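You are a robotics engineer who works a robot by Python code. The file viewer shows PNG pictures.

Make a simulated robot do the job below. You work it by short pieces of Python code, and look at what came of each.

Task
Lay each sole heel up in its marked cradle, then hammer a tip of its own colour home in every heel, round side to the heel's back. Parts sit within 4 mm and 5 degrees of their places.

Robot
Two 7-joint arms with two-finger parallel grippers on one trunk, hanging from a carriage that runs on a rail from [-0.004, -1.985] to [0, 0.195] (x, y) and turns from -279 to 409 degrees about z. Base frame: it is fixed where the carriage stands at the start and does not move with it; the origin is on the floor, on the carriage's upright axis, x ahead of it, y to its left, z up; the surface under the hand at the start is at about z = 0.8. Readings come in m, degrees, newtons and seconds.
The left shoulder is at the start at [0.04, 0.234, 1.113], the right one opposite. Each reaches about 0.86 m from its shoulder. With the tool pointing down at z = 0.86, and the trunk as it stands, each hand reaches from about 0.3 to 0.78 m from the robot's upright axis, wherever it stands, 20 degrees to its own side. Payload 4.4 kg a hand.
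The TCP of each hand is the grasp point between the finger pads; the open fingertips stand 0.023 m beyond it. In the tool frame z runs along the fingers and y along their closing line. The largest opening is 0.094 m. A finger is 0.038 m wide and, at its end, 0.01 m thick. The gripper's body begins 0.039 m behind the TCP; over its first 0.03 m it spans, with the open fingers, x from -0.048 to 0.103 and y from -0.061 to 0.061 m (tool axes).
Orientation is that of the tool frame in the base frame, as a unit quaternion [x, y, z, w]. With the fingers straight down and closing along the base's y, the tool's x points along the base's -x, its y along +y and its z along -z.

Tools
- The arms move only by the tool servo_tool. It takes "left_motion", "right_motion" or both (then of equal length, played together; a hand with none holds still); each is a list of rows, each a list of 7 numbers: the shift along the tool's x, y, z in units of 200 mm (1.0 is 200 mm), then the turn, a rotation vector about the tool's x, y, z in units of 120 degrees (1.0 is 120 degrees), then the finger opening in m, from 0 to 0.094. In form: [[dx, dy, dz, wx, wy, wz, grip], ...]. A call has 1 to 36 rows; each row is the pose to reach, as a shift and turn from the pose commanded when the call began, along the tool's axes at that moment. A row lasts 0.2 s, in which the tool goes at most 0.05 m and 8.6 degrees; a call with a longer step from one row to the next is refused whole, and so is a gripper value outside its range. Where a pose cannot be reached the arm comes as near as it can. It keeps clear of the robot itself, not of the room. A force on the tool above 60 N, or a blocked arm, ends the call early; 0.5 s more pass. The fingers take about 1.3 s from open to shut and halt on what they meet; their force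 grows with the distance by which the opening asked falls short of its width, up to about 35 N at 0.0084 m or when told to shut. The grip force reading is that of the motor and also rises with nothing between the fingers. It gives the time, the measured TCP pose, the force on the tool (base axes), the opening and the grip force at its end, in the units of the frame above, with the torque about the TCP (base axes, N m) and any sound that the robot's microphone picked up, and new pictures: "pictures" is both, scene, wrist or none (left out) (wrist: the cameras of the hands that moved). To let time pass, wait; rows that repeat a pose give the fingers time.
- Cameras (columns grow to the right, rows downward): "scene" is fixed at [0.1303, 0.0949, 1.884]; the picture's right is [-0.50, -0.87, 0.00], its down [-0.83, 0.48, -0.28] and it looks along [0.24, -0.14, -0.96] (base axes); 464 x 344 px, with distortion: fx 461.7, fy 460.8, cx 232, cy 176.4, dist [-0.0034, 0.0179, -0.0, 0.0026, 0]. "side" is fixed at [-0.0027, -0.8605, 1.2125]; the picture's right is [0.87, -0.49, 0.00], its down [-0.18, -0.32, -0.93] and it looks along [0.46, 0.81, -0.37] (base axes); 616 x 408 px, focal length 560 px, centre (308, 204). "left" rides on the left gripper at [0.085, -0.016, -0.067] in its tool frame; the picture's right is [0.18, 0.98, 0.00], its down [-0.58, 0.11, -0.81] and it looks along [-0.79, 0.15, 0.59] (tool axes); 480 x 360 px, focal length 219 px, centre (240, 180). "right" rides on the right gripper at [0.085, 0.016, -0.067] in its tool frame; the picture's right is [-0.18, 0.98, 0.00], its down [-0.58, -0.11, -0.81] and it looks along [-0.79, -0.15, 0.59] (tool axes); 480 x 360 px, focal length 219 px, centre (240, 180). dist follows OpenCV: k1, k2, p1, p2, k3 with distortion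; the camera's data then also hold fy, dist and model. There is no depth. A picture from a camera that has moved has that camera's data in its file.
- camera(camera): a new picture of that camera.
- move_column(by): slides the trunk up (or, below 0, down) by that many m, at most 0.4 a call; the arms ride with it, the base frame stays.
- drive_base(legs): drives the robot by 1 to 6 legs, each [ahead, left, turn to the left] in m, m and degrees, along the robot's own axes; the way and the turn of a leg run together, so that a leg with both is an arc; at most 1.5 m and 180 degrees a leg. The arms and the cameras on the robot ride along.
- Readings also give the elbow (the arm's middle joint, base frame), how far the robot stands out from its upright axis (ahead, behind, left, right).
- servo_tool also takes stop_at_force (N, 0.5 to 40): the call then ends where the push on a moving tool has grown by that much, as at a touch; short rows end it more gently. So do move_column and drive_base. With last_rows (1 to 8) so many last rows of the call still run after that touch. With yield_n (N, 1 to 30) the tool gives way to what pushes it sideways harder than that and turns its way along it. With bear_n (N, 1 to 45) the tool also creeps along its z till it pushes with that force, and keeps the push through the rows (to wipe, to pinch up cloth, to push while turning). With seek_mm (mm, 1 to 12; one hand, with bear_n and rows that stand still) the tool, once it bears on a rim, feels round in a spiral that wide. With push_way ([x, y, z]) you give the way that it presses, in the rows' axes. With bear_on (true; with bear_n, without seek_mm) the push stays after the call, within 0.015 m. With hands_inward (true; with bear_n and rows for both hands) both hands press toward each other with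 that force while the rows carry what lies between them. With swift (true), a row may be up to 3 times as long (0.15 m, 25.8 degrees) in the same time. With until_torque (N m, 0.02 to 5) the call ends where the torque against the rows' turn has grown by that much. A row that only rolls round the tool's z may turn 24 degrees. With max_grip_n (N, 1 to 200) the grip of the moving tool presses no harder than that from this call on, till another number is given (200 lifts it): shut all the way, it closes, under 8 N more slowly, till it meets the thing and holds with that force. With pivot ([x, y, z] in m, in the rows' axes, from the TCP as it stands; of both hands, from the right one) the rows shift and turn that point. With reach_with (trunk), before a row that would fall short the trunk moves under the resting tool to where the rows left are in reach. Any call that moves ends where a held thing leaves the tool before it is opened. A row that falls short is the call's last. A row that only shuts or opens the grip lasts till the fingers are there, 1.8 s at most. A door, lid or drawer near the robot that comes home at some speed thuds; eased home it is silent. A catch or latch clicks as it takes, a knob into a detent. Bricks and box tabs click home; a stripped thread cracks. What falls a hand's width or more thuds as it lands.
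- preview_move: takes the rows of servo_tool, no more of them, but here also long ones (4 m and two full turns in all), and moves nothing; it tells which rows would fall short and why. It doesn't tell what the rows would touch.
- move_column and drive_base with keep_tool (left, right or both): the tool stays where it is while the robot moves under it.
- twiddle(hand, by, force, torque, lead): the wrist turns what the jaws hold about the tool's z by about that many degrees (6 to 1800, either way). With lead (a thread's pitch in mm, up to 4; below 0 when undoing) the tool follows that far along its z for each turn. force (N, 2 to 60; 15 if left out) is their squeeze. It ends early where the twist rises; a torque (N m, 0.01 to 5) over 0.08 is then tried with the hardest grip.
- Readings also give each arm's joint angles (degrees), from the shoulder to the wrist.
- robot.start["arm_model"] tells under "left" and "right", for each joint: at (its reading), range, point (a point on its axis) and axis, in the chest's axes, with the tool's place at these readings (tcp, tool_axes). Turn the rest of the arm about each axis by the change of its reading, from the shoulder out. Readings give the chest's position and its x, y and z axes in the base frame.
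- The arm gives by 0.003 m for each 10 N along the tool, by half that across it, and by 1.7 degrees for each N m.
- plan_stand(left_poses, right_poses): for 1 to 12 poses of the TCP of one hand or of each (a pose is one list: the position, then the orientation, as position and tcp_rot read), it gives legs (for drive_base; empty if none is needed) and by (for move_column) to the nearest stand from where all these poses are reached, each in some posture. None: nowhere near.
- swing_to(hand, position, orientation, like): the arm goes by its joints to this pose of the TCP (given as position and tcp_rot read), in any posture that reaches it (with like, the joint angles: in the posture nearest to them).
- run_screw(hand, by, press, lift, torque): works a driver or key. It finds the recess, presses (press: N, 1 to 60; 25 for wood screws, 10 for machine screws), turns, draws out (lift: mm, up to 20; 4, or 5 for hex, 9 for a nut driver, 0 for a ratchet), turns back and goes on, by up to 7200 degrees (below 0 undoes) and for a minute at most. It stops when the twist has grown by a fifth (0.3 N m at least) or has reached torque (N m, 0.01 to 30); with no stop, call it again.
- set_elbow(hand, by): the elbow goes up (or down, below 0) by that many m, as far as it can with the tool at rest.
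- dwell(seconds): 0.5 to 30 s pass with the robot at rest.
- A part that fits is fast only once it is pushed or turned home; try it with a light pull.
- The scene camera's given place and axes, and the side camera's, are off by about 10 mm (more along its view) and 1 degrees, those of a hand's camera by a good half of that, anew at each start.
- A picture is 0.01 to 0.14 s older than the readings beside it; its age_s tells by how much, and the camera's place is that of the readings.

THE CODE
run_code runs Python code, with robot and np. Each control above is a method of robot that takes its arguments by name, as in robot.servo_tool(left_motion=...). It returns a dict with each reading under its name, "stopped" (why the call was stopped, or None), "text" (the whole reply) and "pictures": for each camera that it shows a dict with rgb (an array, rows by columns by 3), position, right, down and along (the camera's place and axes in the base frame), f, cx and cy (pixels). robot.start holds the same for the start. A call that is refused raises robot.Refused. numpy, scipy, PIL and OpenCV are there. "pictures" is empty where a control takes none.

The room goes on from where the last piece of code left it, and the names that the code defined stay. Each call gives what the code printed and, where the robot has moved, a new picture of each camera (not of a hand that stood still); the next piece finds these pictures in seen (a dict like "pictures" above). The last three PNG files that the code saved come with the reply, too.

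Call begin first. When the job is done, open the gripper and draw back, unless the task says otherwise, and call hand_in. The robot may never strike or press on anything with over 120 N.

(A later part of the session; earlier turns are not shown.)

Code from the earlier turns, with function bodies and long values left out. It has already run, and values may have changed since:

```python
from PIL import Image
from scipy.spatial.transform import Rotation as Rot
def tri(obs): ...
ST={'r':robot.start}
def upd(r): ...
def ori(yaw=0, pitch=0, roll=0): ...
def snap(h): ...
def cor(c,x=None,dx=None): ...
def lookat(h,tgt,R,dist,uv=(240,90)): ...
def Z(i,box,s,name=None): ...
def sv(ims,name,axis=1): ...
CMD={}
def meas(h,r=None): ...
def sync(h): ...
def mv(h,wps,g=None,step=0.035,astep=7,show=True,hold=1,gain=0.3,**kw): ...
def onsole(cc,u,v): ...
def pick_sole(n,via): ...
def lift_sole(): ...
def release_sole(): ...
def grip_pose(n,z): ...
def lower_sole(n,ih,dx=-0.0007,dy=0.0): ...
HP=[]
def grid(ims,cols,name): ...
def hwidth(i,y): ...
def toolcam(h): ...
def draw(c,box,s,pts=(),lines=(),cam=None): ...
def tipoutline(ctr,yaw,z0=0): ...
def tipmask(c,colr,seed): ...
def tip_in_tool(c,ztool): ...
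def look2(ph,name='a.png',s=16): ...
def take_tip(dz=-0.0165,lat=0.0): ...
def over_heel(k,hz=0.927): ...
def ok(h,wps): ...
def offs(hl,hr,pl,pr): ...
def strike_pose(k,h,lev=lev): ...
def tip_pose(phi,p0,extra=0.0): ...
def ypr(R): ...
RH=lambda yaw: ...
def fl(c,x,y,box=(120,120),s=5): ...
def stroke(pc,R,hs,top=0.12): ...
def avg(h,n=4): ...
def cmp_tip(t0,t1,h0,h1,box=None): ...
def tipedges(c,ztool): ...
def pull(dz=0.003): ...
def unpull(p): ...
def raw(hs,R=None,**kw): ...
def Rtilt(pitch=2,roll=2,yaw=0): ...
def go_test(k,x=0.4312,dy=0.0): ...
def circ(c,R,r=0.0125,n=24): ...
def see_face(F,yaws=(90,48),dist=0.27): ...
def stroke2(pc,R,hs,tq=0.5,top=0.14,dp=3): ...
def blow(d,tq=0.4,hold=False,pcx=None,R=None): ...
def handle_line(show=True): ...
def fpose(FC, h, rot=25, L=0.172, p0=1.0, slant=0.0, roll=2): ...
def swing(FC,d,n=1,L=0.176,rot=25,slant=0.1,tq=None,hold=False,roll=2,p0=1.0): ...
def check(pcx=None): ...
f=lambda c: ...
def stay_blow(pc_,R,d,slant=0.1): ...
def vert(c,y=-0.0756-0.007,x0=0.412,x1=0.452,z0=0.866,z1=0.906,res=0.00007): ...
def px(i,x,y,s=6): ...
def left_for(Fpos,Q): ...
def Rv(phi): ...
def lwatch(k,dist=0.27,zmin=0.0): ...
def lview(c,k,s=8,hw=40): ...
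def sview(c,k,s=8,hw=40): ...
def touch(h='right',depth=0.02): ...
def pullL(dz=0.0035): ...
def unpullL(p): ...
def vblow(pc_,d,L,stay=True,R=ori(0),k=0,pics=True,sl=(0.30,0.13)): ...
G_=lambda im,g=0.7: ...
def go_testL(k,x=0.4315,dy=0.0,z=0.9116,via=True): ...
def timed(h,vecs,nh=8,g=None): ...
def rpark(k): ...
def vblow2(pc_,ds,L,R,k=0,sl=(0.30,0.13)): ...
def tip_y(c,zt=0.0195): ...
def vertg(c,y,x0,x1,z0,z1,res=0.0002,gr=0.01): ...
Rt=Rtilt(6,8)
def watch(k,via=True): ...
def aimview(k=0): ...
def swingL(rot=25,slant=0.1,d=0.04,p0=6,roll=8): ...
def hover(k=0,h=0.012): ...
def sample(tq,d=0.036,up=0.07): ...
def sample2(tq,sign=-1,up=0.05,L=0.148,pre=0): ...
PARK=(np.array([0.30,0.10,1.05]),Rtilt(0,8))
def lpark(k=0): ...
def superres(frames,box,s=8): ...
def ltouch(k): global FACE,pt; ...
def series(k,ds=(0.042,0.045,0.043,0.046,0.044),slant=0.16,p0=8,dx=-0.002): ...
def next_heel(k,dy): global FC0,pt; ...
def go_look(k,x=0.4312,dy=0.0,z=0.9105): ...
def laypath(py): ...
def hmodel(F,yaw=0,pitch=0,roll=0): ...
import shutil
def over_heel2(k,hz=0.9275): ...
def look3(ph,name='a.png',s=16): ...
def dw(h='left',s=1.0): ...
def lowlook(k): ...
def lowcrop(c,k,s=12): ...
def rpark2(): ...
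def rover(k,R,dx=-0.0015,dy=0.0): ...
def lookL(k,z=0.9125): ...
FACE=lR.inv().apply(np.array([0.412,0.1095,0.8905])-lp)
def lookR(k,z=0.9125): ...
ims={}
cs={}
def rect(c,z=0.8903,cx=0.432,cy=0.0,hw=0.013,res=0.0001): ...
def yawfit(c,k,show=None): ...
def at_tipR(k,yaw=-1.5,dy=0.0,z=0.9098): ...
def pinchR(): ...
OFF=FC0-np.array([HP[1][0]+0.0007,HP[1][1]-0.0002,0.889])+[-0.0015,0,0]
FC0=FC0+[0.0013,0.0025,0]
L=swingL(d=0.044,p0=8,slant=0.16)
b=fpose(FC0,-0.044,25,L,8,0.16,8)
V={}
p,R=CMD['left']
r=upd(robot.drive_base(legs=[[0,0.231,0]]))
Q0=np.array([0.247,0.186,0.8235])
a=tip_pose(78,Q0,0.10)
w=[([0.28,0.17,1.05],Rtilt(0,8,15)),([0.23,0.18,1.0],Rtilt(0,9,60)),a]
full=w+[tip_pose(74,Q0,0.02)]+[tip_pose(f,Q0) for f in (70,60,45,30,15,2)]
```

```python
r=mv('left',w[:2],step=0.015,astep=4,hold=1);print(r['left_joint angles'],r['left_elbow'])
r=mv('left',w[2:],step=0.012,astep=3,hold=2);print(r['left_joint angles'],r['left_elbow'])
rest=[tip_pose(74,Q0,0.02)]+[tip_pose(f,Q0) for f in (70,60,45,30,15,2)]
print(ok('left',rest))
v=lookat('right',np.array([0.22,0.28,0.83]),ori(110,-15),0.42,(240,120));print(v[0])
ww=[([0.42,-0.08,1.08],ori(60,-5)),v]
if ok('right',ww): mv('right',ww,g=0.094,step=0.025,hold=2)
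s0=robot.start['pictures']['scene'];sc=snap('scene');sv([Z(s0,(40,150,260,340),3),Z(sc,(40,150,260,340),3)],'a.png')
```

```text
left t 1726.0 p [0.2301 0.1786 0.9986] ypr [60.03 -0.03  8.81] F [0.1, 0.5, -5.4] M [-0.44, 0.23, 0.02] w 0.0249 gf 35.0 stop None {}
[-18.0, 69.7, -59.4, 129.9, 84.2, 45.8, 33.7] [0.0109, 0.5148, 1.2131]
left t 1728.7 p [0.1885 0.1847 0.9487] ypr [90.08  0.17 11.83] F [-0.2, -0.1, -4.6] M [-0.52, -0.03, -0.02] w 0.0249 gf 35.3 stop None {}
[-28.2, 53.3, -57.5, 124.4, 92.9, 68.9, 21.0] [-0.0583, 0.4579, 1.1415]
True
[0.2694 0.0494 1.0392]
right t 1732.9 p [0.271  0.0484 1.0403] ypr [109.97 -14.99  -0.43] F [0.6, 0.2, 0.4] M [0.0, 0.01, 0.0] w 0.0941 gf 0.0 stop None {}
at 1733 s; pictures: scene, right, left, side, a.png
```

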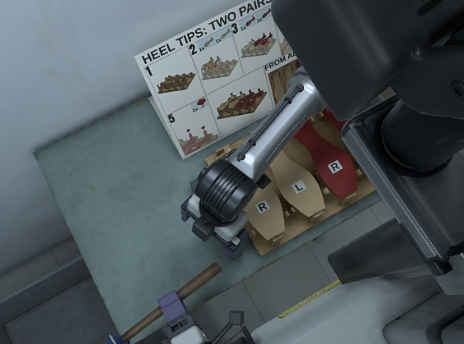

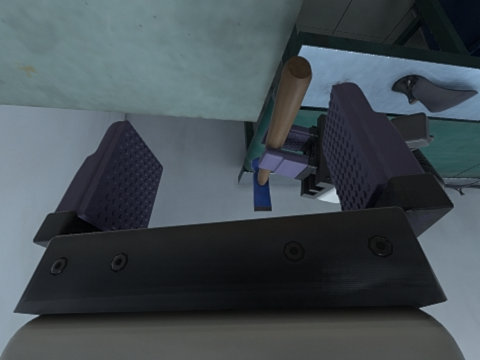

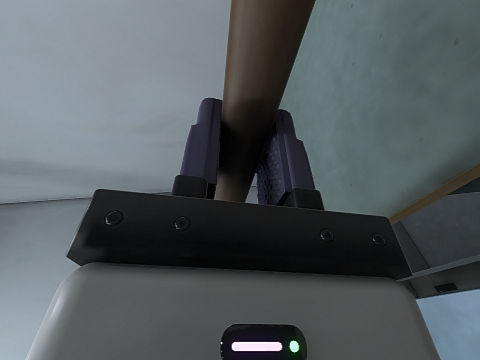

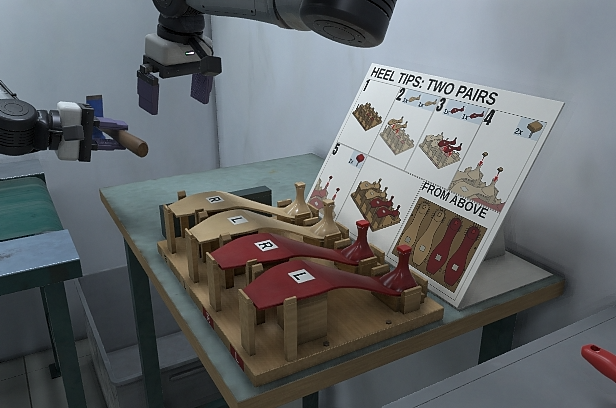

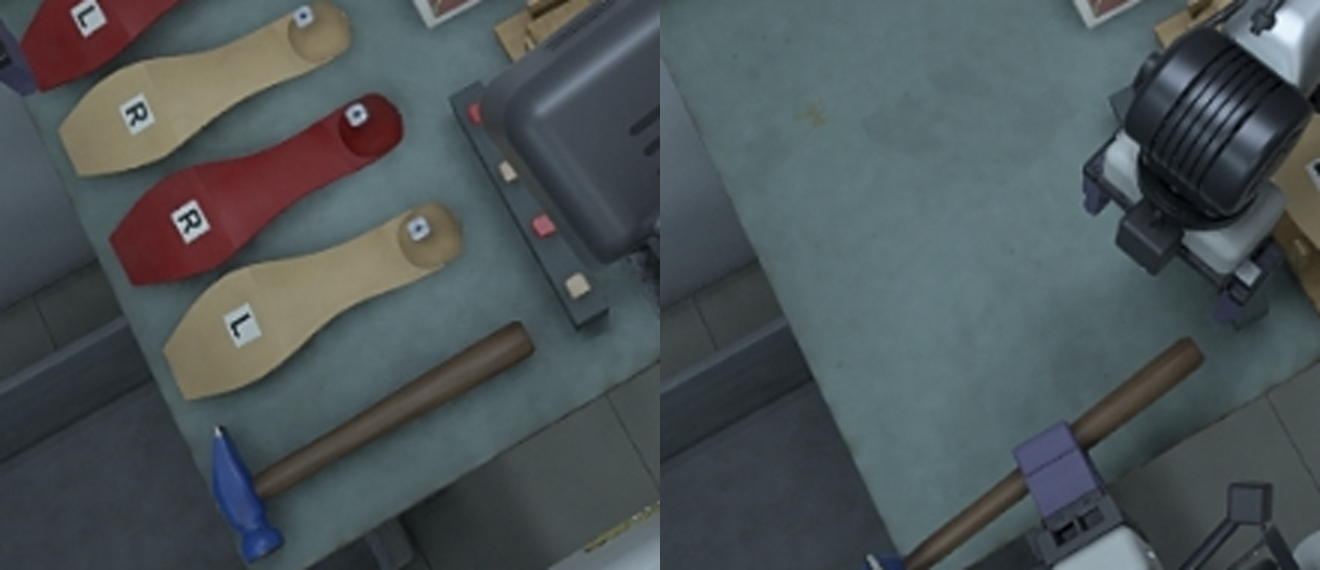

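```python
mv('right',[([0.30,-0.04,1.05],ori(108,-15))],step=0.025,hold=1)
Q0=np.array([0.249,0.171,0.8235])
r=mv('left',[tip_pose(74,Q0,0.06),tip_pose(72,Q0,0.022)],step=0.008,astep=2,hold=2);print(r['left_joint angles'],r['left_elbow'])
rc=snap('right');sd=snap('side')
edge=[[np.array([0.173,y,0.799]) for y in (0.05,0.325)],[np.array([x,0.325,0.799]) for x in (0.173,0.4)]]
Image.fromarray(G_(draw(rc,np.array([160,40,330,190]),6,lines=edge))).save('a.png');Z(sd,(20,110,200,240),6,'b.png');
```

```text
right t 1734.3 p [ 0.2989 -0.0418  1.0514] ypr [107.98 -14.98  -0.22] F [0.1, 0.5, 0.4] M [0.0, -0.02, 0.0] w 0.0941 gf 0.0 stop None {}
left t 1737.4 p [0.1939 0.1718 0.8724] ypr [ 90.55   0.56 -71.94] F [0.4, -0.5, -5.6] M [-0.55, -0.04, -0.03] w 0.0249 gf 35.6 stop None {}
[-23.5, 46.6, -59.2, 112.3, 97.1, 63.9, 23.9] [-0.0552, 0.425, 1.1081]
at 1737 s; pictures: scene, right, left, side, a.png, b.png
```

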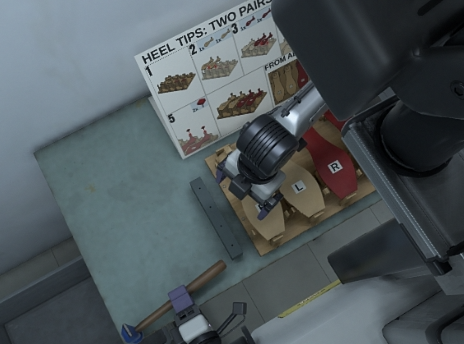

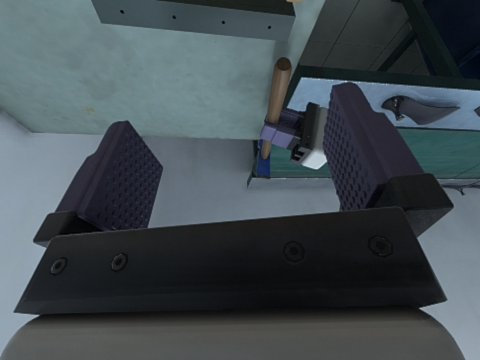

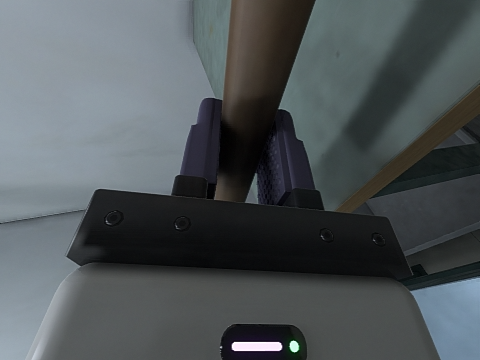

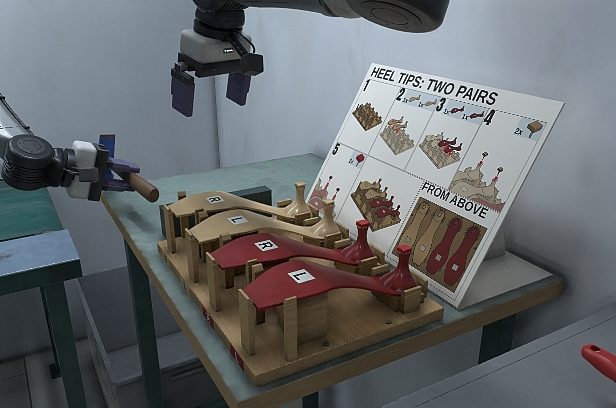

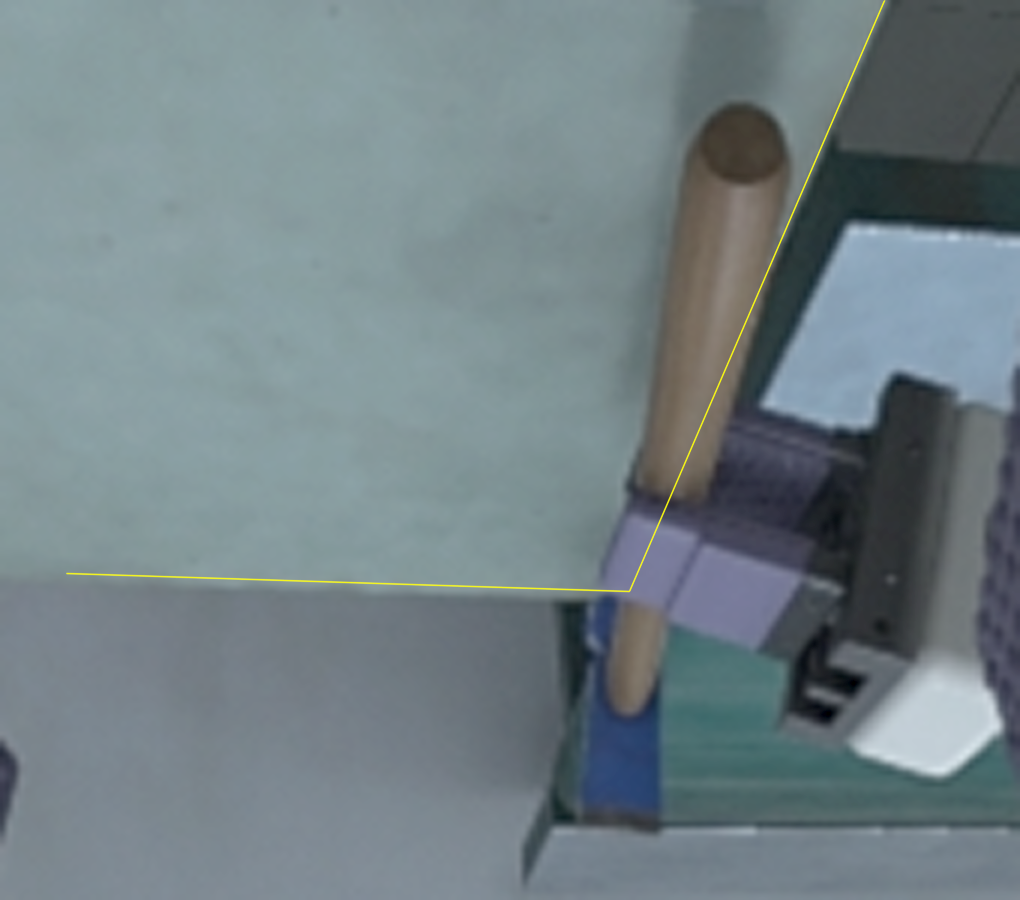

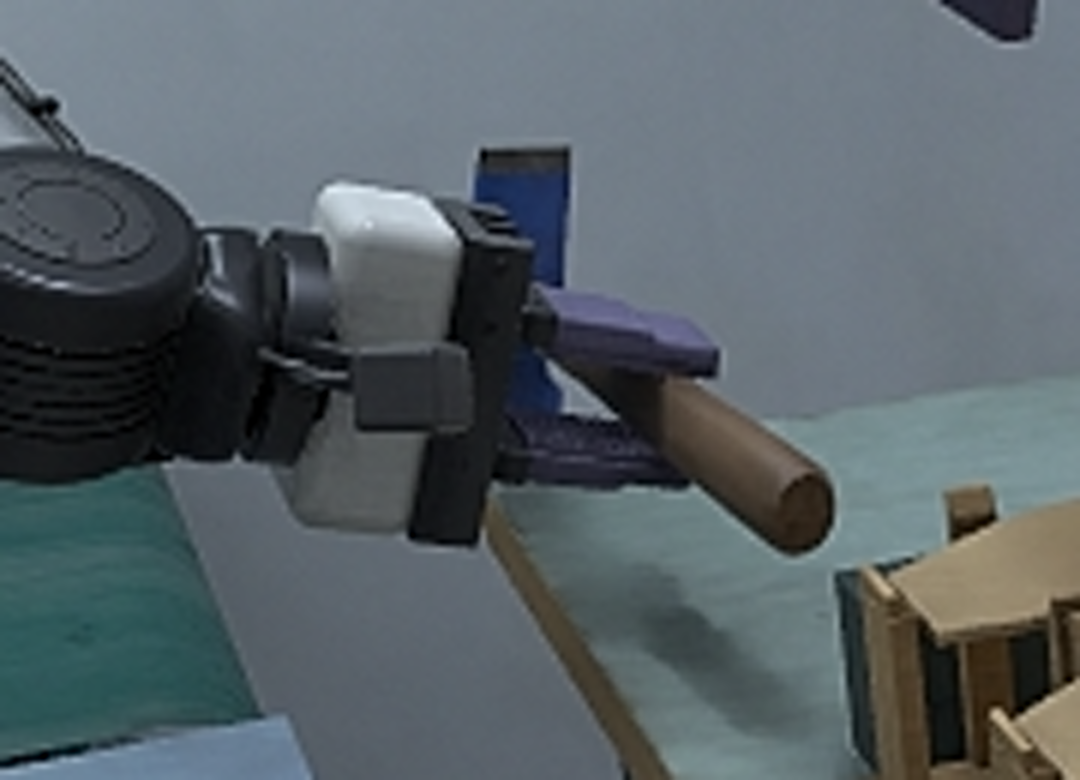

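```python
sc=snap('scene')
print(tri([(cor(rc),160+620/6-0.5,40+828/6-0.5),(cor(sd),20+526/6-0.5,110+148/6-0.5)]))
print(tri([(cor(rc),160+742/6-0.5,40+142/6-0.5),(cor(sd),20+808/6-0.5,110+515/6-0.5)]))
lp,lR=meas('left');print(lp+lR.apply(FACE),lp+lR.apply(FACE+[0,0,-0.009]))
Image.fromarray(G_(draw(sc,np.array([100,240,250,344]),7,lines=edge,pts=[lp+lR.apply(FACE+[0,0,-0.009])]))).save('a.png')
```

```text
(array([0.1886, 0.3115, 0.915 ]), [4.05, 4.05])
(array([0.2142, 0.0614, 0.861 ]), [4.76, 4.76])
[0.191  0.2956 0.8214] [0.1825 0.2956 0.8242]
at 1737 s; pictures: a.png
```

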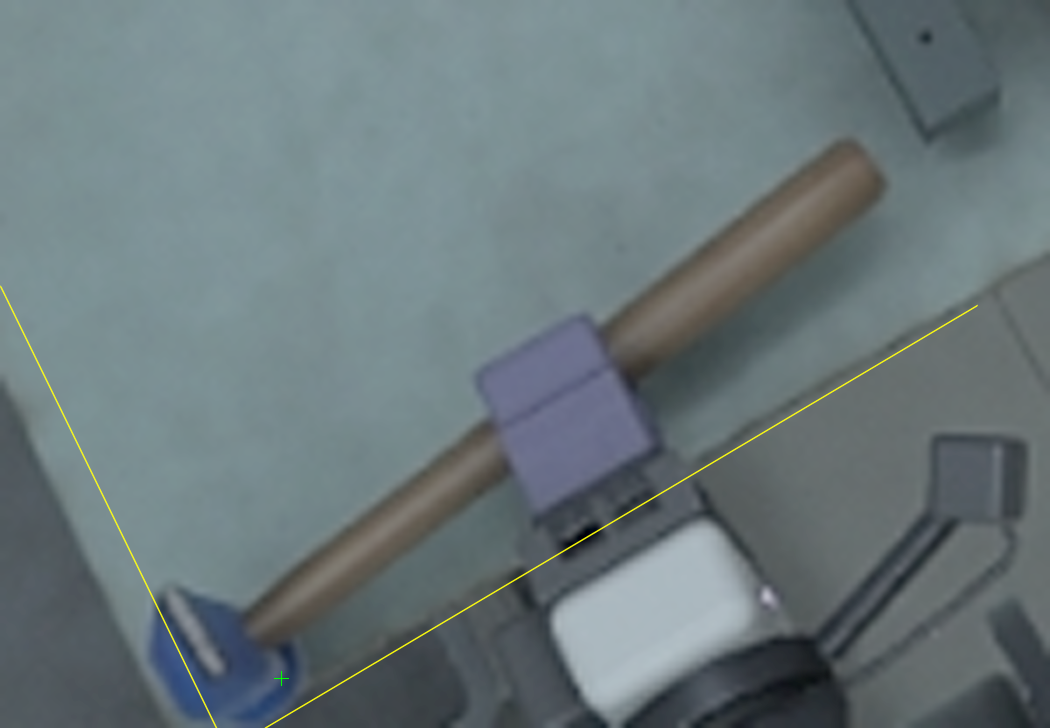

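```python
Q0=np.array([0.257,0.175,0.8235])
mv('left',[tip_pose(70,Q0,0.014)],step=0.004,astep=1,hold=2)
r=mv('left',[tip_pose(70,Q0,-0.008)],step=0.0008,stop_at_force=2,hold=1,gain=0)
e0=CMD['left'][0][2]-tip_pose(70,Q0)[0][2];print(e0);dw()
rc=snap('right');sd=snap('side');Z(sd,(20,110,200,240),6,'b.png');
```

```text
left t 1738.6 p [0.205  0.1748 0.864 ] ypr [ 89.84  -0.   -70.12] F [0.2, 0.5, -4.4] M [-0.51, -0.01, 0.0] w 0.0249 gf 35.3 stop None {}
left t 1743.8 p [0.2042 0.1739 0.8466] ypr [ 89.42  -0.41 -70.08] F [0.1, 0.0, -2.8] M [-0.4, 0.0, 0.02] w 0.0249 gf 35.0 stop stopped in row 24 (left hand): the force on the tool changed by as much as was asked; the commanded pose now lies on the row's line, as far along as the tool got {}
-0.003079644611799326
[0.2042 0.1739 0.8467] [0.4, 0.0, -4.9] [-0.41, 0.01, 0.01]
at 1745 s; pictures: scene, left, side, b.png
```

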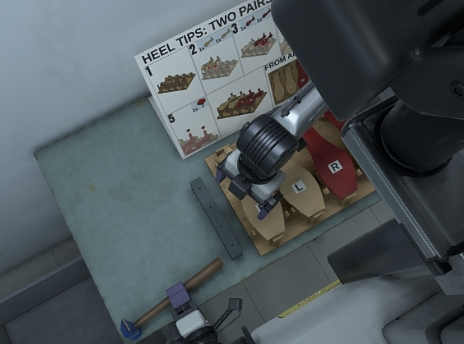

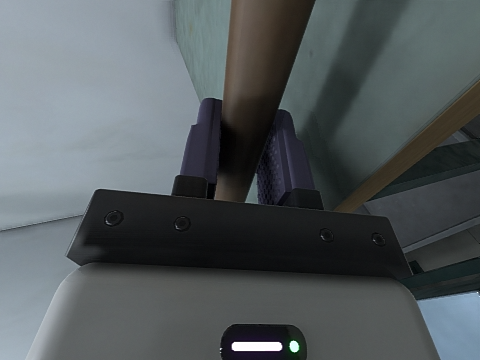

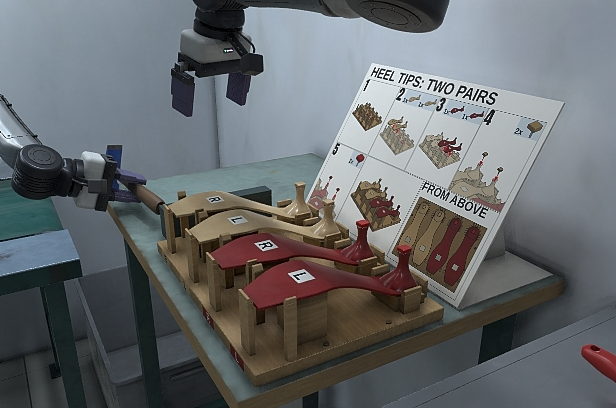

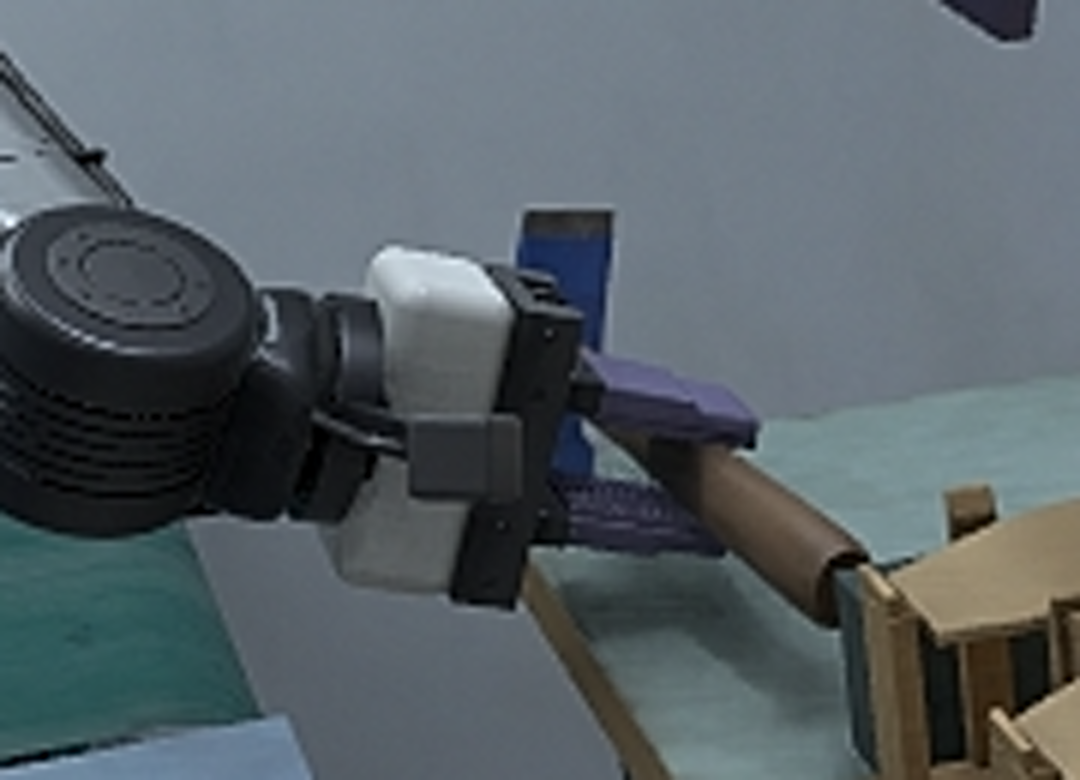

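```python
w=[tip_pose(f,Q0,e) for f,e in ((64,-0.003),(58,-0.003),(52,-0.0028),(46,-0.0025),(40,-0.002))]
r=mv('left',w,step=0.004,astep=2,stop_at_force=8,hold=1,gain=0);print(r['left_joint angles'],r['left_elbow'])
rc=snap('right');sd=snap('side');sv([Z(sd,(70,130,190,230),6),G_(Z(rc,(190,60,310,160),6))],'b.png')
```

```text
left t 1748.5 p [0.2319 0.1743 0.8463] ypr [ 90.13  -0.44 -39.91] F [0.6, -1.1, -3.3] M [-0.29, 0.04, 0.06] w 0.0249 gf 35.3 stop None {}
[-13.7, 49.7, -57.3, 120.3, 149.6, 59.9, -6.0] [-0.0062, 0.4412, 1.1075]
at 1748 s; pictures: scene, left, side, b.png
```

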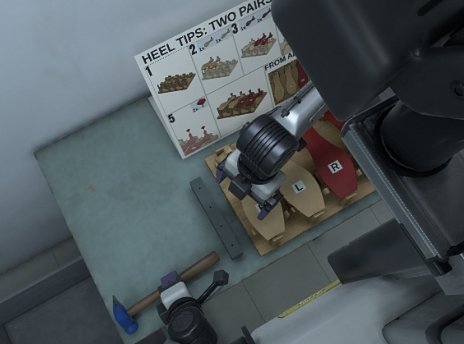

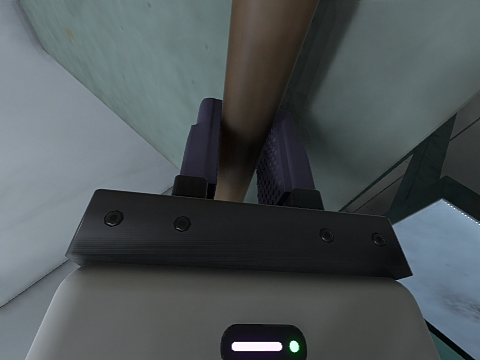

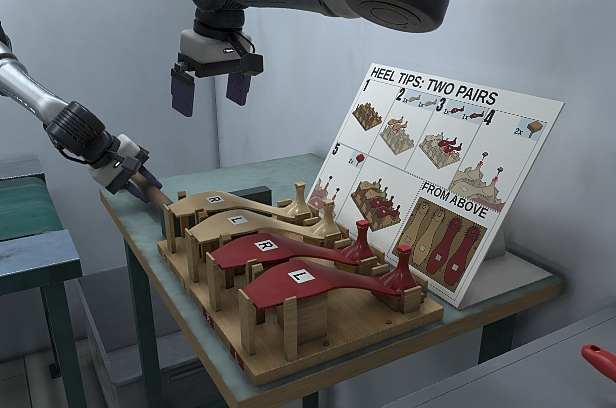

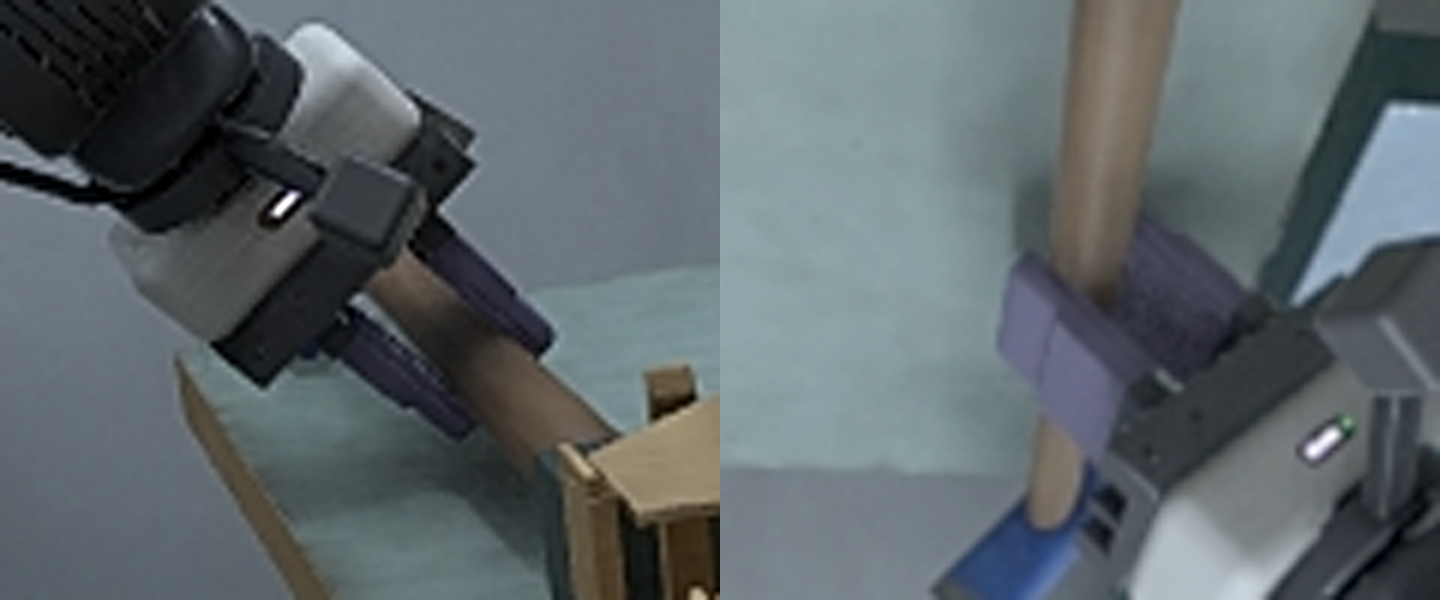

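```python
w=[tip_pose(f,Q0,e) for f,e in ((32,-0.002),(24,-0.002),(16,-0.002),(9,-0.002))]
if ok('left',w):
    r=mv('left',w,step=0.004,astep=2,stop_at_force=8,hold=1,gain=0);print(r['left_joint angles'],r['left_elbow'])
rc=snap('right');sd=snap('side');sv([Z(sd,(70,130,190,230),6),G_(Z(rc,(170,50,290,150),6))],'b.png')
```

```text
left hand would fall short: row 2, 3, 4 (row 2: joint 5 at its end (1 is at the shoulder); short by 0.006 m and 7.0 degrees; another posture of the arm reaches the last pose; with reach_with the robot looks for a place from which the rows are in reach)
at 1748 s; pictures: scene, side, b.png
```

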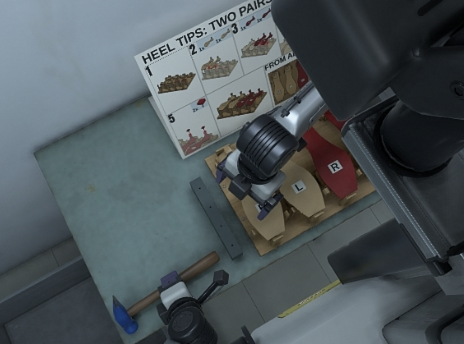

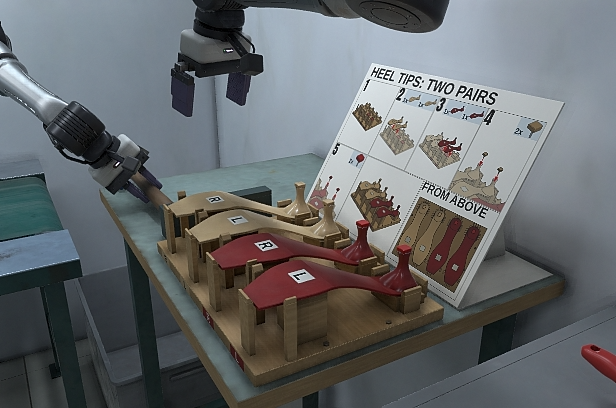

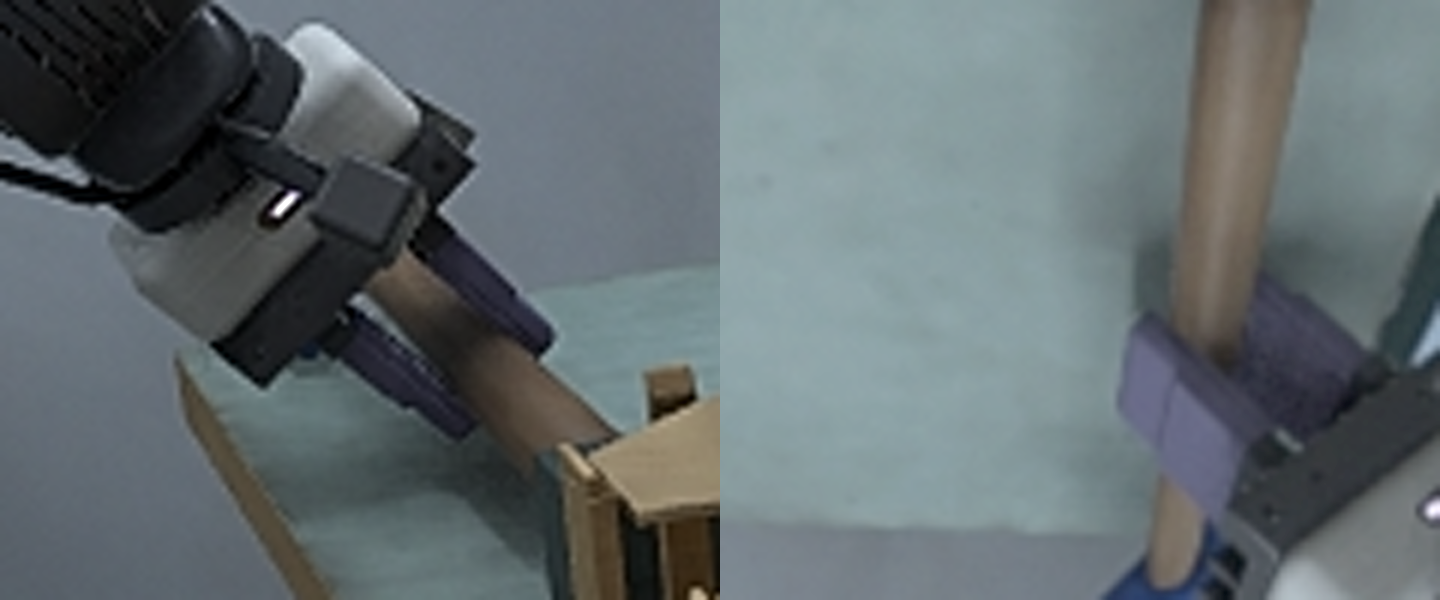

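```python
from scipy.optimize import least_squares
AM=robot.start['arm_model']['left']
def FK(q):
    Rm=np.eye(3);t=np.zeros(3);pts=[]
    for i in range(7):
        a=np.array(AM['axis'][i]);a/=np.linalg.norm(a);p=np.array(AM['point'][i])
        pts.append(Rm@p+t)
        Q=Rot.from_rotvec(a*np.radians(q[i]-AM['at'][i])).as_matrix()
        t=Rm@(p-Q@p)+t;Rm=Rm@Q
    return Rm@np.array(AM['tcp'])+t,Rm@np.array(AM['tool_axes']).T,pts
r=ST['r'];q0=np.array(r['left_joint angles']);ch=np.array(r['chest position']);print(ch,FK(q0)[0]+ch,FK(q0)[2][3]+ch,r['left_position'],r['left_elbow'])
def IK(p,R,q,ch,ez=None,j3=None):
    def f(x):
        a,B,pts=FK(x)
        e=list((a+ch-p)*1000)+list(Rot.from_matrix(B@R.as_matrix().T).as_rotvec()*300)
        e.append((x[2]-j3)*1.0);return e
    s=least_squares(f,q);return s.x,s.cost,FK(s.x)[2][3]+ch
for dy,dz in ((0,0),(0,-0.15),(0,0.08),(0.1,0),(-0.1,0),(-0.2,0),(-0.2,-0.15),(0.2,0)):
    for j3 in (-120,-90,-60,-30,0):
        q=q0.copy();out=[]
        for jj in np.linspace(q0[2],j3,4): q,c,el=IK(*tip_pose(40,Q0),q,ch+[0,dy,dz],j3=jj)
        qa=q.copy()
        for f in (30,20,9): q,c,el=IK(*tip_pose(f,Q0),q,ch+[0,dy,dz],j3=j3)
        print(dy,dz,j3,np.round(qa).astype(int),np.round(q).astype(int),round(c,1),np.round(el,2))
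```

```text
[ 0.0003 -0.0616  1.3665] [0.2303 0.1768 0.8467] [-0.0054  0.4414  1.1077] [0.2312, 0.1761, 0.8468] [-0.0062, 0.4412, 1.1075]
0 0 -120 [  36   50 -120  120  153   77   27] [  50   49 -120  117  199   60   10] 0.0 [0.23 0.44 1.18]
0 0 -90 [ 12  54 -90 120 150  69  12] [ 26  53 -90 117 199  65  -8] 0.0 [0.15 0.45 1.14]
0 0 -60 [-12  50 -60 120 150  60  -4] [  3  49 -60 117 198  71 -26] 0.0 [0.07 0.44 1.1 ]
0 0 -30 [-32  35 -30 120 154  49 -31] [-17  34 -30 117 193  77 -50] 0.0 [-0.03  0.37  1.05]
0 0 0 [-42   1   0 120 180  38 -90] [-26   1   0 117 180  82 -90] 0.0 [-0.1   0.18  1.02]
0 -0.15 -120 [  46   60 -120  147  160   89   16] [  66   59 -120  141  211   73    8] 0.0 [0.23 0.48 1.11]
0 -0.15 -90 [ 19  64 -90 147 159  84   2] [ 40  62 -90 141 211  81  -5] 0.0 [0.17 0.49 1.06]
0 -0.15 -60 [ -7  60 -60 147 160  79 -11] [ 13  59 -60 141 210  88 -18] 0.0 [0.11 0.48 1.01]
0 -0.15 -30 [-31  46 -30 147 163  72 -34] [-10  44 -30 141 204  99 -39] 0.0 [0.02 0.42 0.93]
0 -0.15 0 [-44   1   0 147 180  63 -89] [-22   1   0 141 181 110 -89] 0.0 [-0.07  0.18  0.86]
0 0.08 -120 [  32   43 -120  104  151   70   35] [  43   42 -120  101  196   51   12] 0.0 [0.23 0.41 1.22]
0 0.08 -90 [ 10  48 -90 104 145  61  18] [ 22  47 -90 101 196  56  -9] 0.0 [0.15 0.42 1.19]
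0 0.08 -60 [-11  43 -60 104 143  51   1] [  1  42 -60 101 194  61 -29] 0.0 [0.06 0.41 1.15]
0 0.08 -30 [-29  29 -30 104 148  37 -27] [-16  28 -30 101 190  66 -55] 0.0 [-0.03  0.33  1.11]
0 0.08 0 [-37   0   0 104 180  27 -90] [-24   0   0 101 180  68 -90] 0.0 [-0.08  0.18  1.09]
0.1 0 -120 [  37   34 -120  118  161   89   26] [  50   34 -120  115  203   69   18] 0.0 [0.28 0.46 1.15]
0.1 0 -90 [ 12  40 -90 118 152  80   5] [ 26  39 -90 115 198  77  -4] 0.0 [0.18 0.48 1.09]
0.1 0 -60 [-12  34 -60 118 147  68 -15] [  3  34 -60 115 190  82 -26] 0.0 [0.07 0.46 1.04]
0.1 0 -30 [-33  15 -30 118 148  51 -45] [-18  15 -30 115 178  85 -57] 0.0 [-0.05  0.35  1.01]
0.1 0 0 [ -43  -23    0  118  175   34 -109] [-28 -22   0 115 162  77 -99] 0.0 [-0.09  0.14  1.04]
-0.1 0 -120 [  37   65 -120  118  145   62   32] [  50   63 -120  115  199   47    0] 0.0 [0.18 0.39 1.23]
-0.1 0 -90 [ 12  67 -90 118 146  56  21] [ 26  66 -90 115 203  51 -15] 0.0 [0.12 0.4  1.2 ]
-0.1 0 -60 [-12  65 -60 118 148  49   9] [  3  63 -60 115 204  56 -28] 0.0 [0.06 0.39 1.17]
-0.1 0 -30 [-33  53 -30 118 155  41 -13] [-18  51 -30 115 205  64 -47] 0.0 [-0.01  0.36  1.12]
-0.1 0 0 [-43  24   0 118 185  34 -70] [-28  23   0 115 198  77 -81] 0.0 [-0.09  0.22  1.05]
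-0.2 0 -120 [  38   75 -120  110  136   48   42] [  51   73 -120  107  205   33  -12] 0.0 [0.14 0.32 1.27]
-0.2 0 -90 [ 12  77 -90 110 137  43  35] [ 26  75 -90 107 210  37 -25] 0.0 [0.1  0.33 1.25]
-0.2 0 -60 [-13  75 -60 110 139  38  26] [  2  73 -60 107 214  41 -36] 0.0 [0.06 0.32 1.23]
-0.2 0 -30 [-36  68 -30 110 146  31  10] [-20  65 -30 107 216  48 -51] 0.0 [0.01 0.3  1.19]
-0.2 0 0 [-47  44   0 110 186  23 -51] [-30  41   0 107 214  65 -77] 0.0 [-0.07  0.22  1.11]
-0.2 -0.15 -120 [  52   99 -120  135  152   39   18] [  70   93 -120  130  225   48  -35] 0.0 [0.04 0.35 1.2 ]
-0.2 -0.15 -90 [ 19  97 -90 135 148  42  25] [ 40  92 -90 130 224  47 -34] 0.0 [0.05 0.35 1.2 ]
-0.2 -0.15 -60 [-14  99 -60 135 145  45  31] [  9  93 -60 130 224  46 -32] 0.0 [0.06 0.35 1.21]
-0.2 -0.15 -30 [-52 108 -30 135 139  53  45] [-23  95 -30 130 222  44 -29] 0.0 [0.07 0.35 1.22]
-0.2 -0.15 0 [-71 121 -21 135 138  66  59] [-50 103  -9 129 216  38 -16] 62.0 [0.12 0.34 1.25]
0.2 0 -120 [  38   18 -120  111  169   96   28] [  51   18 -120  108  209   73   24] 0.0 [0.31 0.46 1.12]
0.2 0 -90 [ 12  24 -90 111 152  87   2] [ 26  24 -90 108 198  84  -2] 0.0 [0.2  0.5  1.05]
0.2 0 -60 [-13  18 -60 111 141  71 -22] [  2  18 -60 108 182  89 -29] 0.0 [0.07 0.46 1.  ]
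0.2 0 -30 [-36  -5 -30 111 136  47 -53] [-20  -4 -30 108 163  84 -63] 0.0 [-0.06  0.33  1.01]
0.2 0 0 [ -47  -43    0  111  174   23 -128] [ -30  -40    0  108  146   65 -103] 0.0 [-0.08  0.13  1.1 ]
at 1748 s; pictures: none, as the robot has not moved
```

```python
w=[([0.36,-0.14,1.10],ori(80,-10)),([0.40,-0.30,1.12],ori(60,-5))]
if ok('right',w): mv('right',w,step=0.025,hold=1)
r=upd(robot.drive_base(legs=[[0,0.12,0]],keep_tool='left',stop_at_force=10));print(r['text'])
```

```text
right t 1751.6 p [ 0.3995 -0.3002  1.1225] ypr [60.38 -5.05  0.04] F [0.2, 0.7, -0.2] M [0.02, 0.0, 0.03] w 0.0941 gf 0.1 stop None {}
time: 1754.5
left_position: [0.2309, 0.1762, 0.8465]
left_tcp_rot: [0.665, -0.664, 0.236, -0.246]
left_ft_force: [0.9, 0.4, 0.1]
left_moment: [0.07, 0.09, -0.05]
left_grip_width: 0.0249
left_grip_force: 35.1
left_joint angles: [-10.0, 32.1, -62.9, 116.8, 145.9, 71.1, -14.2]
left_elbow: [-0.0, 0.4678, 1.0368]
right_position: [0.4014, -0.1794, 1.1222]
right_tcp_rot: [-0.502, 0.864, 0.023, 0.038]
right_ft_force: [0.1, 0.6, 0.1]
right_moment: [-0.01, 0.0, -0.01]
right_grip_width: 0.0941
right_grip_force: 0.1
right_joint angles: [74.4, 59.5, -87.1, 128.4, 76.5, -81.7, 8.7]
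right_elbow: [0.2476, -0.4868, 1.3099]
trunk travel left (down, up): [-0.504, 0.266]
robot x, y, heading: [-0.002, 0.0598, -0.0]
stands out: [0.464, 0.094, 0.486, 0.608]
chest position: [0.0007, 0.0578, 1.3674]
chest axes: [[1.0, -0.0028, 0.0], [0.0028, 1.0, 0.0001], [0.0, -0.0001, 1.0]]
stops so far: 1, the hardest at 116 N
at 1755 s; pictures: scene, right, side
```

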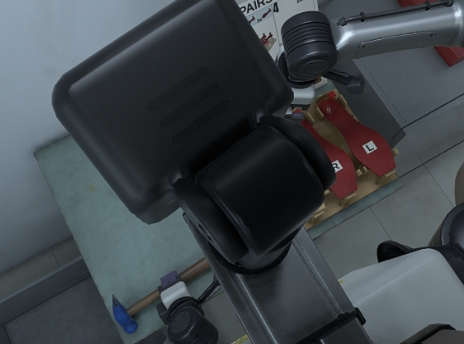

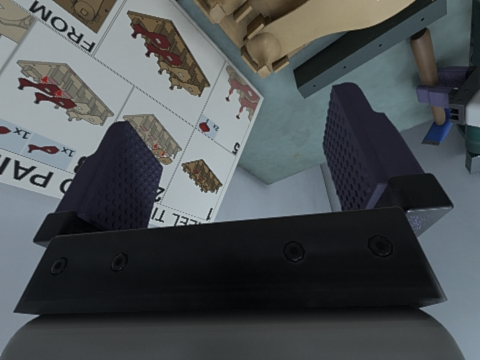

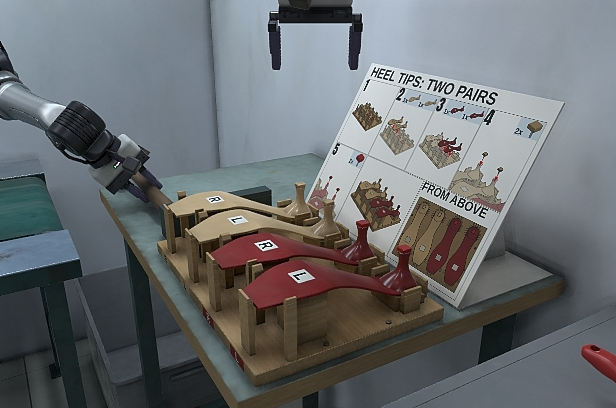

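```python
r=ST['r'];q0=np.array(r['left_joint angles']);ch=np.array(r['chest position'])
for dy,dz in ((0.1,0),(0.13,0),(0.13,0.08),(0.13,0.14),(0.13,-0.08)):
    q=q0.copy()
    for j3 in (-70,-60,-50,-40,-30,-20):
        q,c,el0=IK(*tip_pose(40,Q0),q,ch+[0,dy,dz],j3=j3);qq=q.copy();o=[]
        for f in (30,20,15,10): qq,c,el=IK(*tip_pose(f,Q0),qq,ch+[0,dy,dz],j3=j3);o.append(int(qq[4]))
        print(dy,dz,j3,np.round(q).astype(int),np.round(el0,3),o,np.round(qq).astype(int))
```

```text
0.1 0 -70 [ -5  18 -70 109 143  78 -15] [0.02  0.483 1.003] [157, 171, 178, 185] [  9  18 -70 106 185  89 -19]
0.1 0 -60 [-13  15 -60 109 139  71 -23] [-0.029  0.461  1.005] [153, 166, 172, 179] [  1  14 -60 106 179  89 -29]
0.1 0 -50 [-21   9 -50 109 136  64 -31] [-0.077  0.428  1.012] [149, 161, 167, 172] [ -7   9 -50 106 173  88 -40]
0.1 0 -40 [-29   1 -40 109 134  55 -42] [-0.12   0.382  1.028] [145, 156, 161, 165] [-14   2 -40 106 166  86 -51]
0.1 0 -30 [-36  -8 -30 109 134  45 -54] [-0.154  0.321  1.054] [143, 151, 155, 158] [-21  -8 -30 106 159  82 -64]
0.1 0 -20 [-42 -21 -20 109 137  35 -71] [-0.169  0.251  1.089] [143, 148, 150, 152] [-26 -19 -20 106 152  76 -77]
0.13 0 -70 [ -5  14 -70 105 142  78 -16] [0.018 0.483 0.997] [155, 169, 176, 183] [  9  14 -70 103 184  90 -19]
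0.13 0 -60 [-14  10 -60 106 137  72 -24] [-0.032  0.46   1.001] [150, 163, 170, 176] [  1  10 -60 103 177  90 -30]
0.13 0 -50 [-22   4 -50 106 133  64 -32] [-0.08   0.425  1.011] [146, 157, 163, 169] [ -7   4 -50 103 170  89 -40]
0.13 0 -40 [-30  -4 -40 106 130  54 -42] [-0.122  0.378  1.032] [142, 152, 157, 162] [-15  -3 -40 103 162  86 -52]
0.13 0 -30 [-37 -14 -30 106 129  43 -54] [-0.153  0.318  1.063] [139, 147, 150, 154] [-21 -13 -30 103 155  81 -64]
0.13 0 -20 [-43 -26 -20 106 132  32 -70] [-0.163  0.25   1.103] [139, 143, 145, 147] [-27 -24 -20 103 148  74 -77]
0.13 0.08 -70 [ -4  11 -70  89 139  68  -6] [0.023 0.467 1.075] [153, 167, 174, 181] [  8  11 -70  87 181  76 -20]
0.13 0.08 -60 [-11   8 -60  89 134  62 -13] [-0.018  0.449  1.077] [148, 162, 169, 175] [  1   8 -60  87 176  76 -29]
0.13 0.08 -50 [-18   4 -50  89 130  55 -21] [-0.056  0.421  1.084] [144, 157, 163, 169] [ -6   3 -50  87 170  75 -38]
0.13 0.08 -40 [-24  -3 -40  89 126  47 -28] [-0.09   0.385  1.097] [140, 152, 158, 163] [-12  -3 -40  87 164  73 -48]
0.13 0.08 -30 [-29 -10 -30  89 123  38 -37] [-0.115  0.341  1.115] [137, 148, 153, 157] [-17 -10 -30  87 157  69 -58]
0.13 0.08 -20 [-34 -19 -20  89 122  29 -47] [-0.129  0.292  1.138] [136, 145, 148, 151] [-21 -18 -20  87 152  65 -68]
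0.13 0.14 -70 [ -3   8 -70  74 135  59   2] [0.031 0.443 1.132] [150, 165, 173, 180] [  8   7 -70  73 180  65 -20]
0.13 0.14 -60 [ -9   5 -60  74 129  54  -4] [-0.002  0.428  1.134] [146, 161, 168, 174] [  2   5 -60  73 175  65 -28]
0.13 0.14 -50 [-14   1 -50  74 124  48 -10] [-0.032  0.406  1.139] [141, 156, 162, 169] [ -3   1 -50  73 169  64 -36]
0.13 0.14 -40 [-19  -4 -40  74 119  41 -16] [-0.059  0.378  1.148] [137, 151, 157, 163] [ -8  -4 -40  73 164  62 -44]
0.13 0.14 -30 [-23  -9 -30  74 114  34 -22] [-0.079  0.345  1.16 ] [133, 147, 153, 158] [-12 -10 -30  73 158  59 -53]
0.13 0.14 -20 [-26 -16 -20  74 109  26 -28] [-0.092  0.308  1.175] [131, 143, 148, 152] [-15 -16 -20  73 153  56 -61]
0.13 -0.08 -70 [ -5  13 -70 119 142  90 -24] [0.019 0.479 0.917] [156, 171, 179, 186] [ 12  14 -70 116 187 104 -18]
0.13 -0.08 -60 [-15   9 -60 119 138  82 -34] [-0.042  0.451  0.922] [150, 164, 171, 178] [  3   9 -60 116 178 104 -30]
0.13 -0.08 -50 [-25   1 -50 119 134  72 -44] [-0.101  0.408  0.94 ] [144, 156, 162, 168] [ -7   3 -50 116 168 103 -43]
0.13 -0.08 -40 [-35  -9 -40 119 131  60 -56] [-0.152  0.346  0.974] [140, 148, 153, 158] [-16  -7 -40 116 158  98 -58]
0.13 -0.08 -30 [-46 -23 -30 119 132  45 -72] [-0.183  0.262  1.031] [137, 142, 144, 148] [-25 -20 -30 116 148  90 -74]
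0.13 -0.08 -20 [ -56  -42  -20  119  146   29 -103] [-0.168  0.163  1.112] [140, 138, 138, 139] [-34 -36 -20 116 140  78 -90]
at 1755 s; pictures: none, as the robot has not moved
```

```python
def st(r): print(r['left_position'],r['left_joint angles'],r['left_elbow'],r['left_ft_force'],r['left_moment'],r['chest position'],r['stopped'])
r=upd(robot.set_elbow(hand='left',by=-0.05));st(r)
r=upd(robot.drive_base(legs=[[0,0.11,0]],keep_tool='left',stop_at_force=10));st(r);print(r['robot x, y, heading'])
sync('left');sync('right')
w=[tip_pose(f,Q0,e) for f,e in ((32,-0.002),(24,-0.002),(16,-0.002),(10,-0.002))]
print(ok('left',w))
```

```text
[0.2307, 0.1759, 0.8469] [-9.9, 32.0, -62.9, 116.9, 146.3, 71.7, -14.7] [0.0006, 0.4648, 1.0388] [0.6, 0.4, -2.3] [-0.27, 0.04, 0.02] [0.0006, 0.0575, 1.3673] None
[0.2308, 0.1763, 0.847] [-7.3, 15.6, -67.2, 107.7, 141.3, 78.0, -18.1] [0.0064, 0.4761, 1.0032] [-0.2, 1.5, -1.3] [0.08, 0.08, -0.04] [0.0009, 0.1666, 1.3669] None
[-0.0002, 0.1637, -0.1]
True
at 1758 s; pictures: scene, right, side
```

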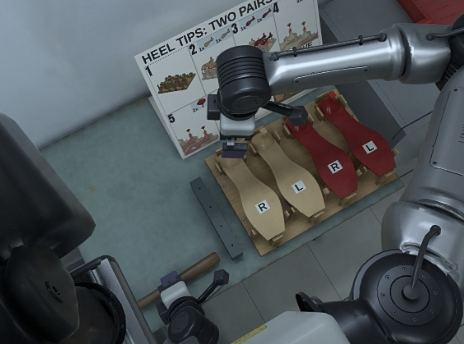

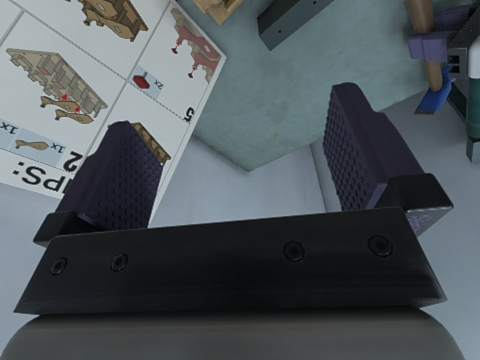

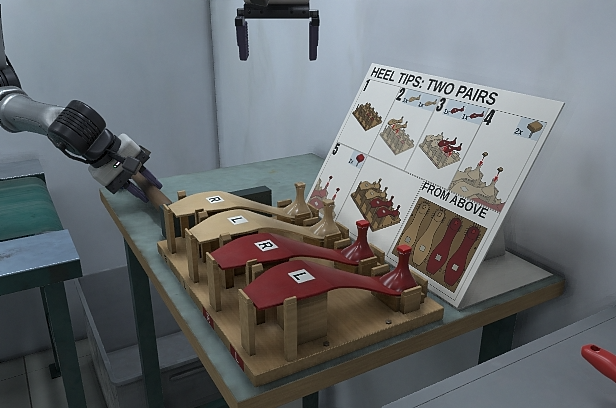

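```python
r=mv('left',w[:2],step=0.004,astep=1.5,stop_at_force=8,hold=1,gain=0);st(r)
if not r['stopped'] and ok('left',w[2:]):
    r=mv('left',w[2:],step=0.004,astep=1.0,stop_at_force=8,hold=2,gain=0);st(r)
rc=snap('right');sd=snap('side');sv([Z(sd,(70,130,190,230),6),G_(Z(rc,(360,10,480,110),6))],'b.png')
```

```text
left t 1760.8 p [0.2417 0.175  0.8389] ypr [ 89.25  -0.99 -23.77] F [0.1, 0.4, -1.4] M [0.02, 0.12, -0.05] w 0.0249 gf 34.7 stop None {}
[0.2418, 0.1756, 0.8387] [-5.6, 13.4, -60.6, 108.2, 160.3, 83.2, -28.1] [0.0227, 0.4647, 0.9981] [0.1, 0.4, -1.4] [0.02, 0.12, -0.05] [0.001, 0.1662, 1.3672] None
left t 1764.1 p [0.2509 0.1751 0.831 ] ypr [89.58 -0.53 -9.64] F [-0.2, 0.5, 3.2] M [-0.11, 0.18, -0.06] w 0.0249 gf 35.4 stop None {}
[0.2501, 0.1749, 0.8311] [-17.5, -3.7, -35.6, 105.5, 161.3, 85.3, -57.2] [-0.0458, 0.358, 1.0058] [-0.2, 0.5, 3.2] [-0.11, 0.18, -0.06] [0.0011, 0.1663, 1.3671] None
at 1764 s; pictures: scene, left, side, b.png
```

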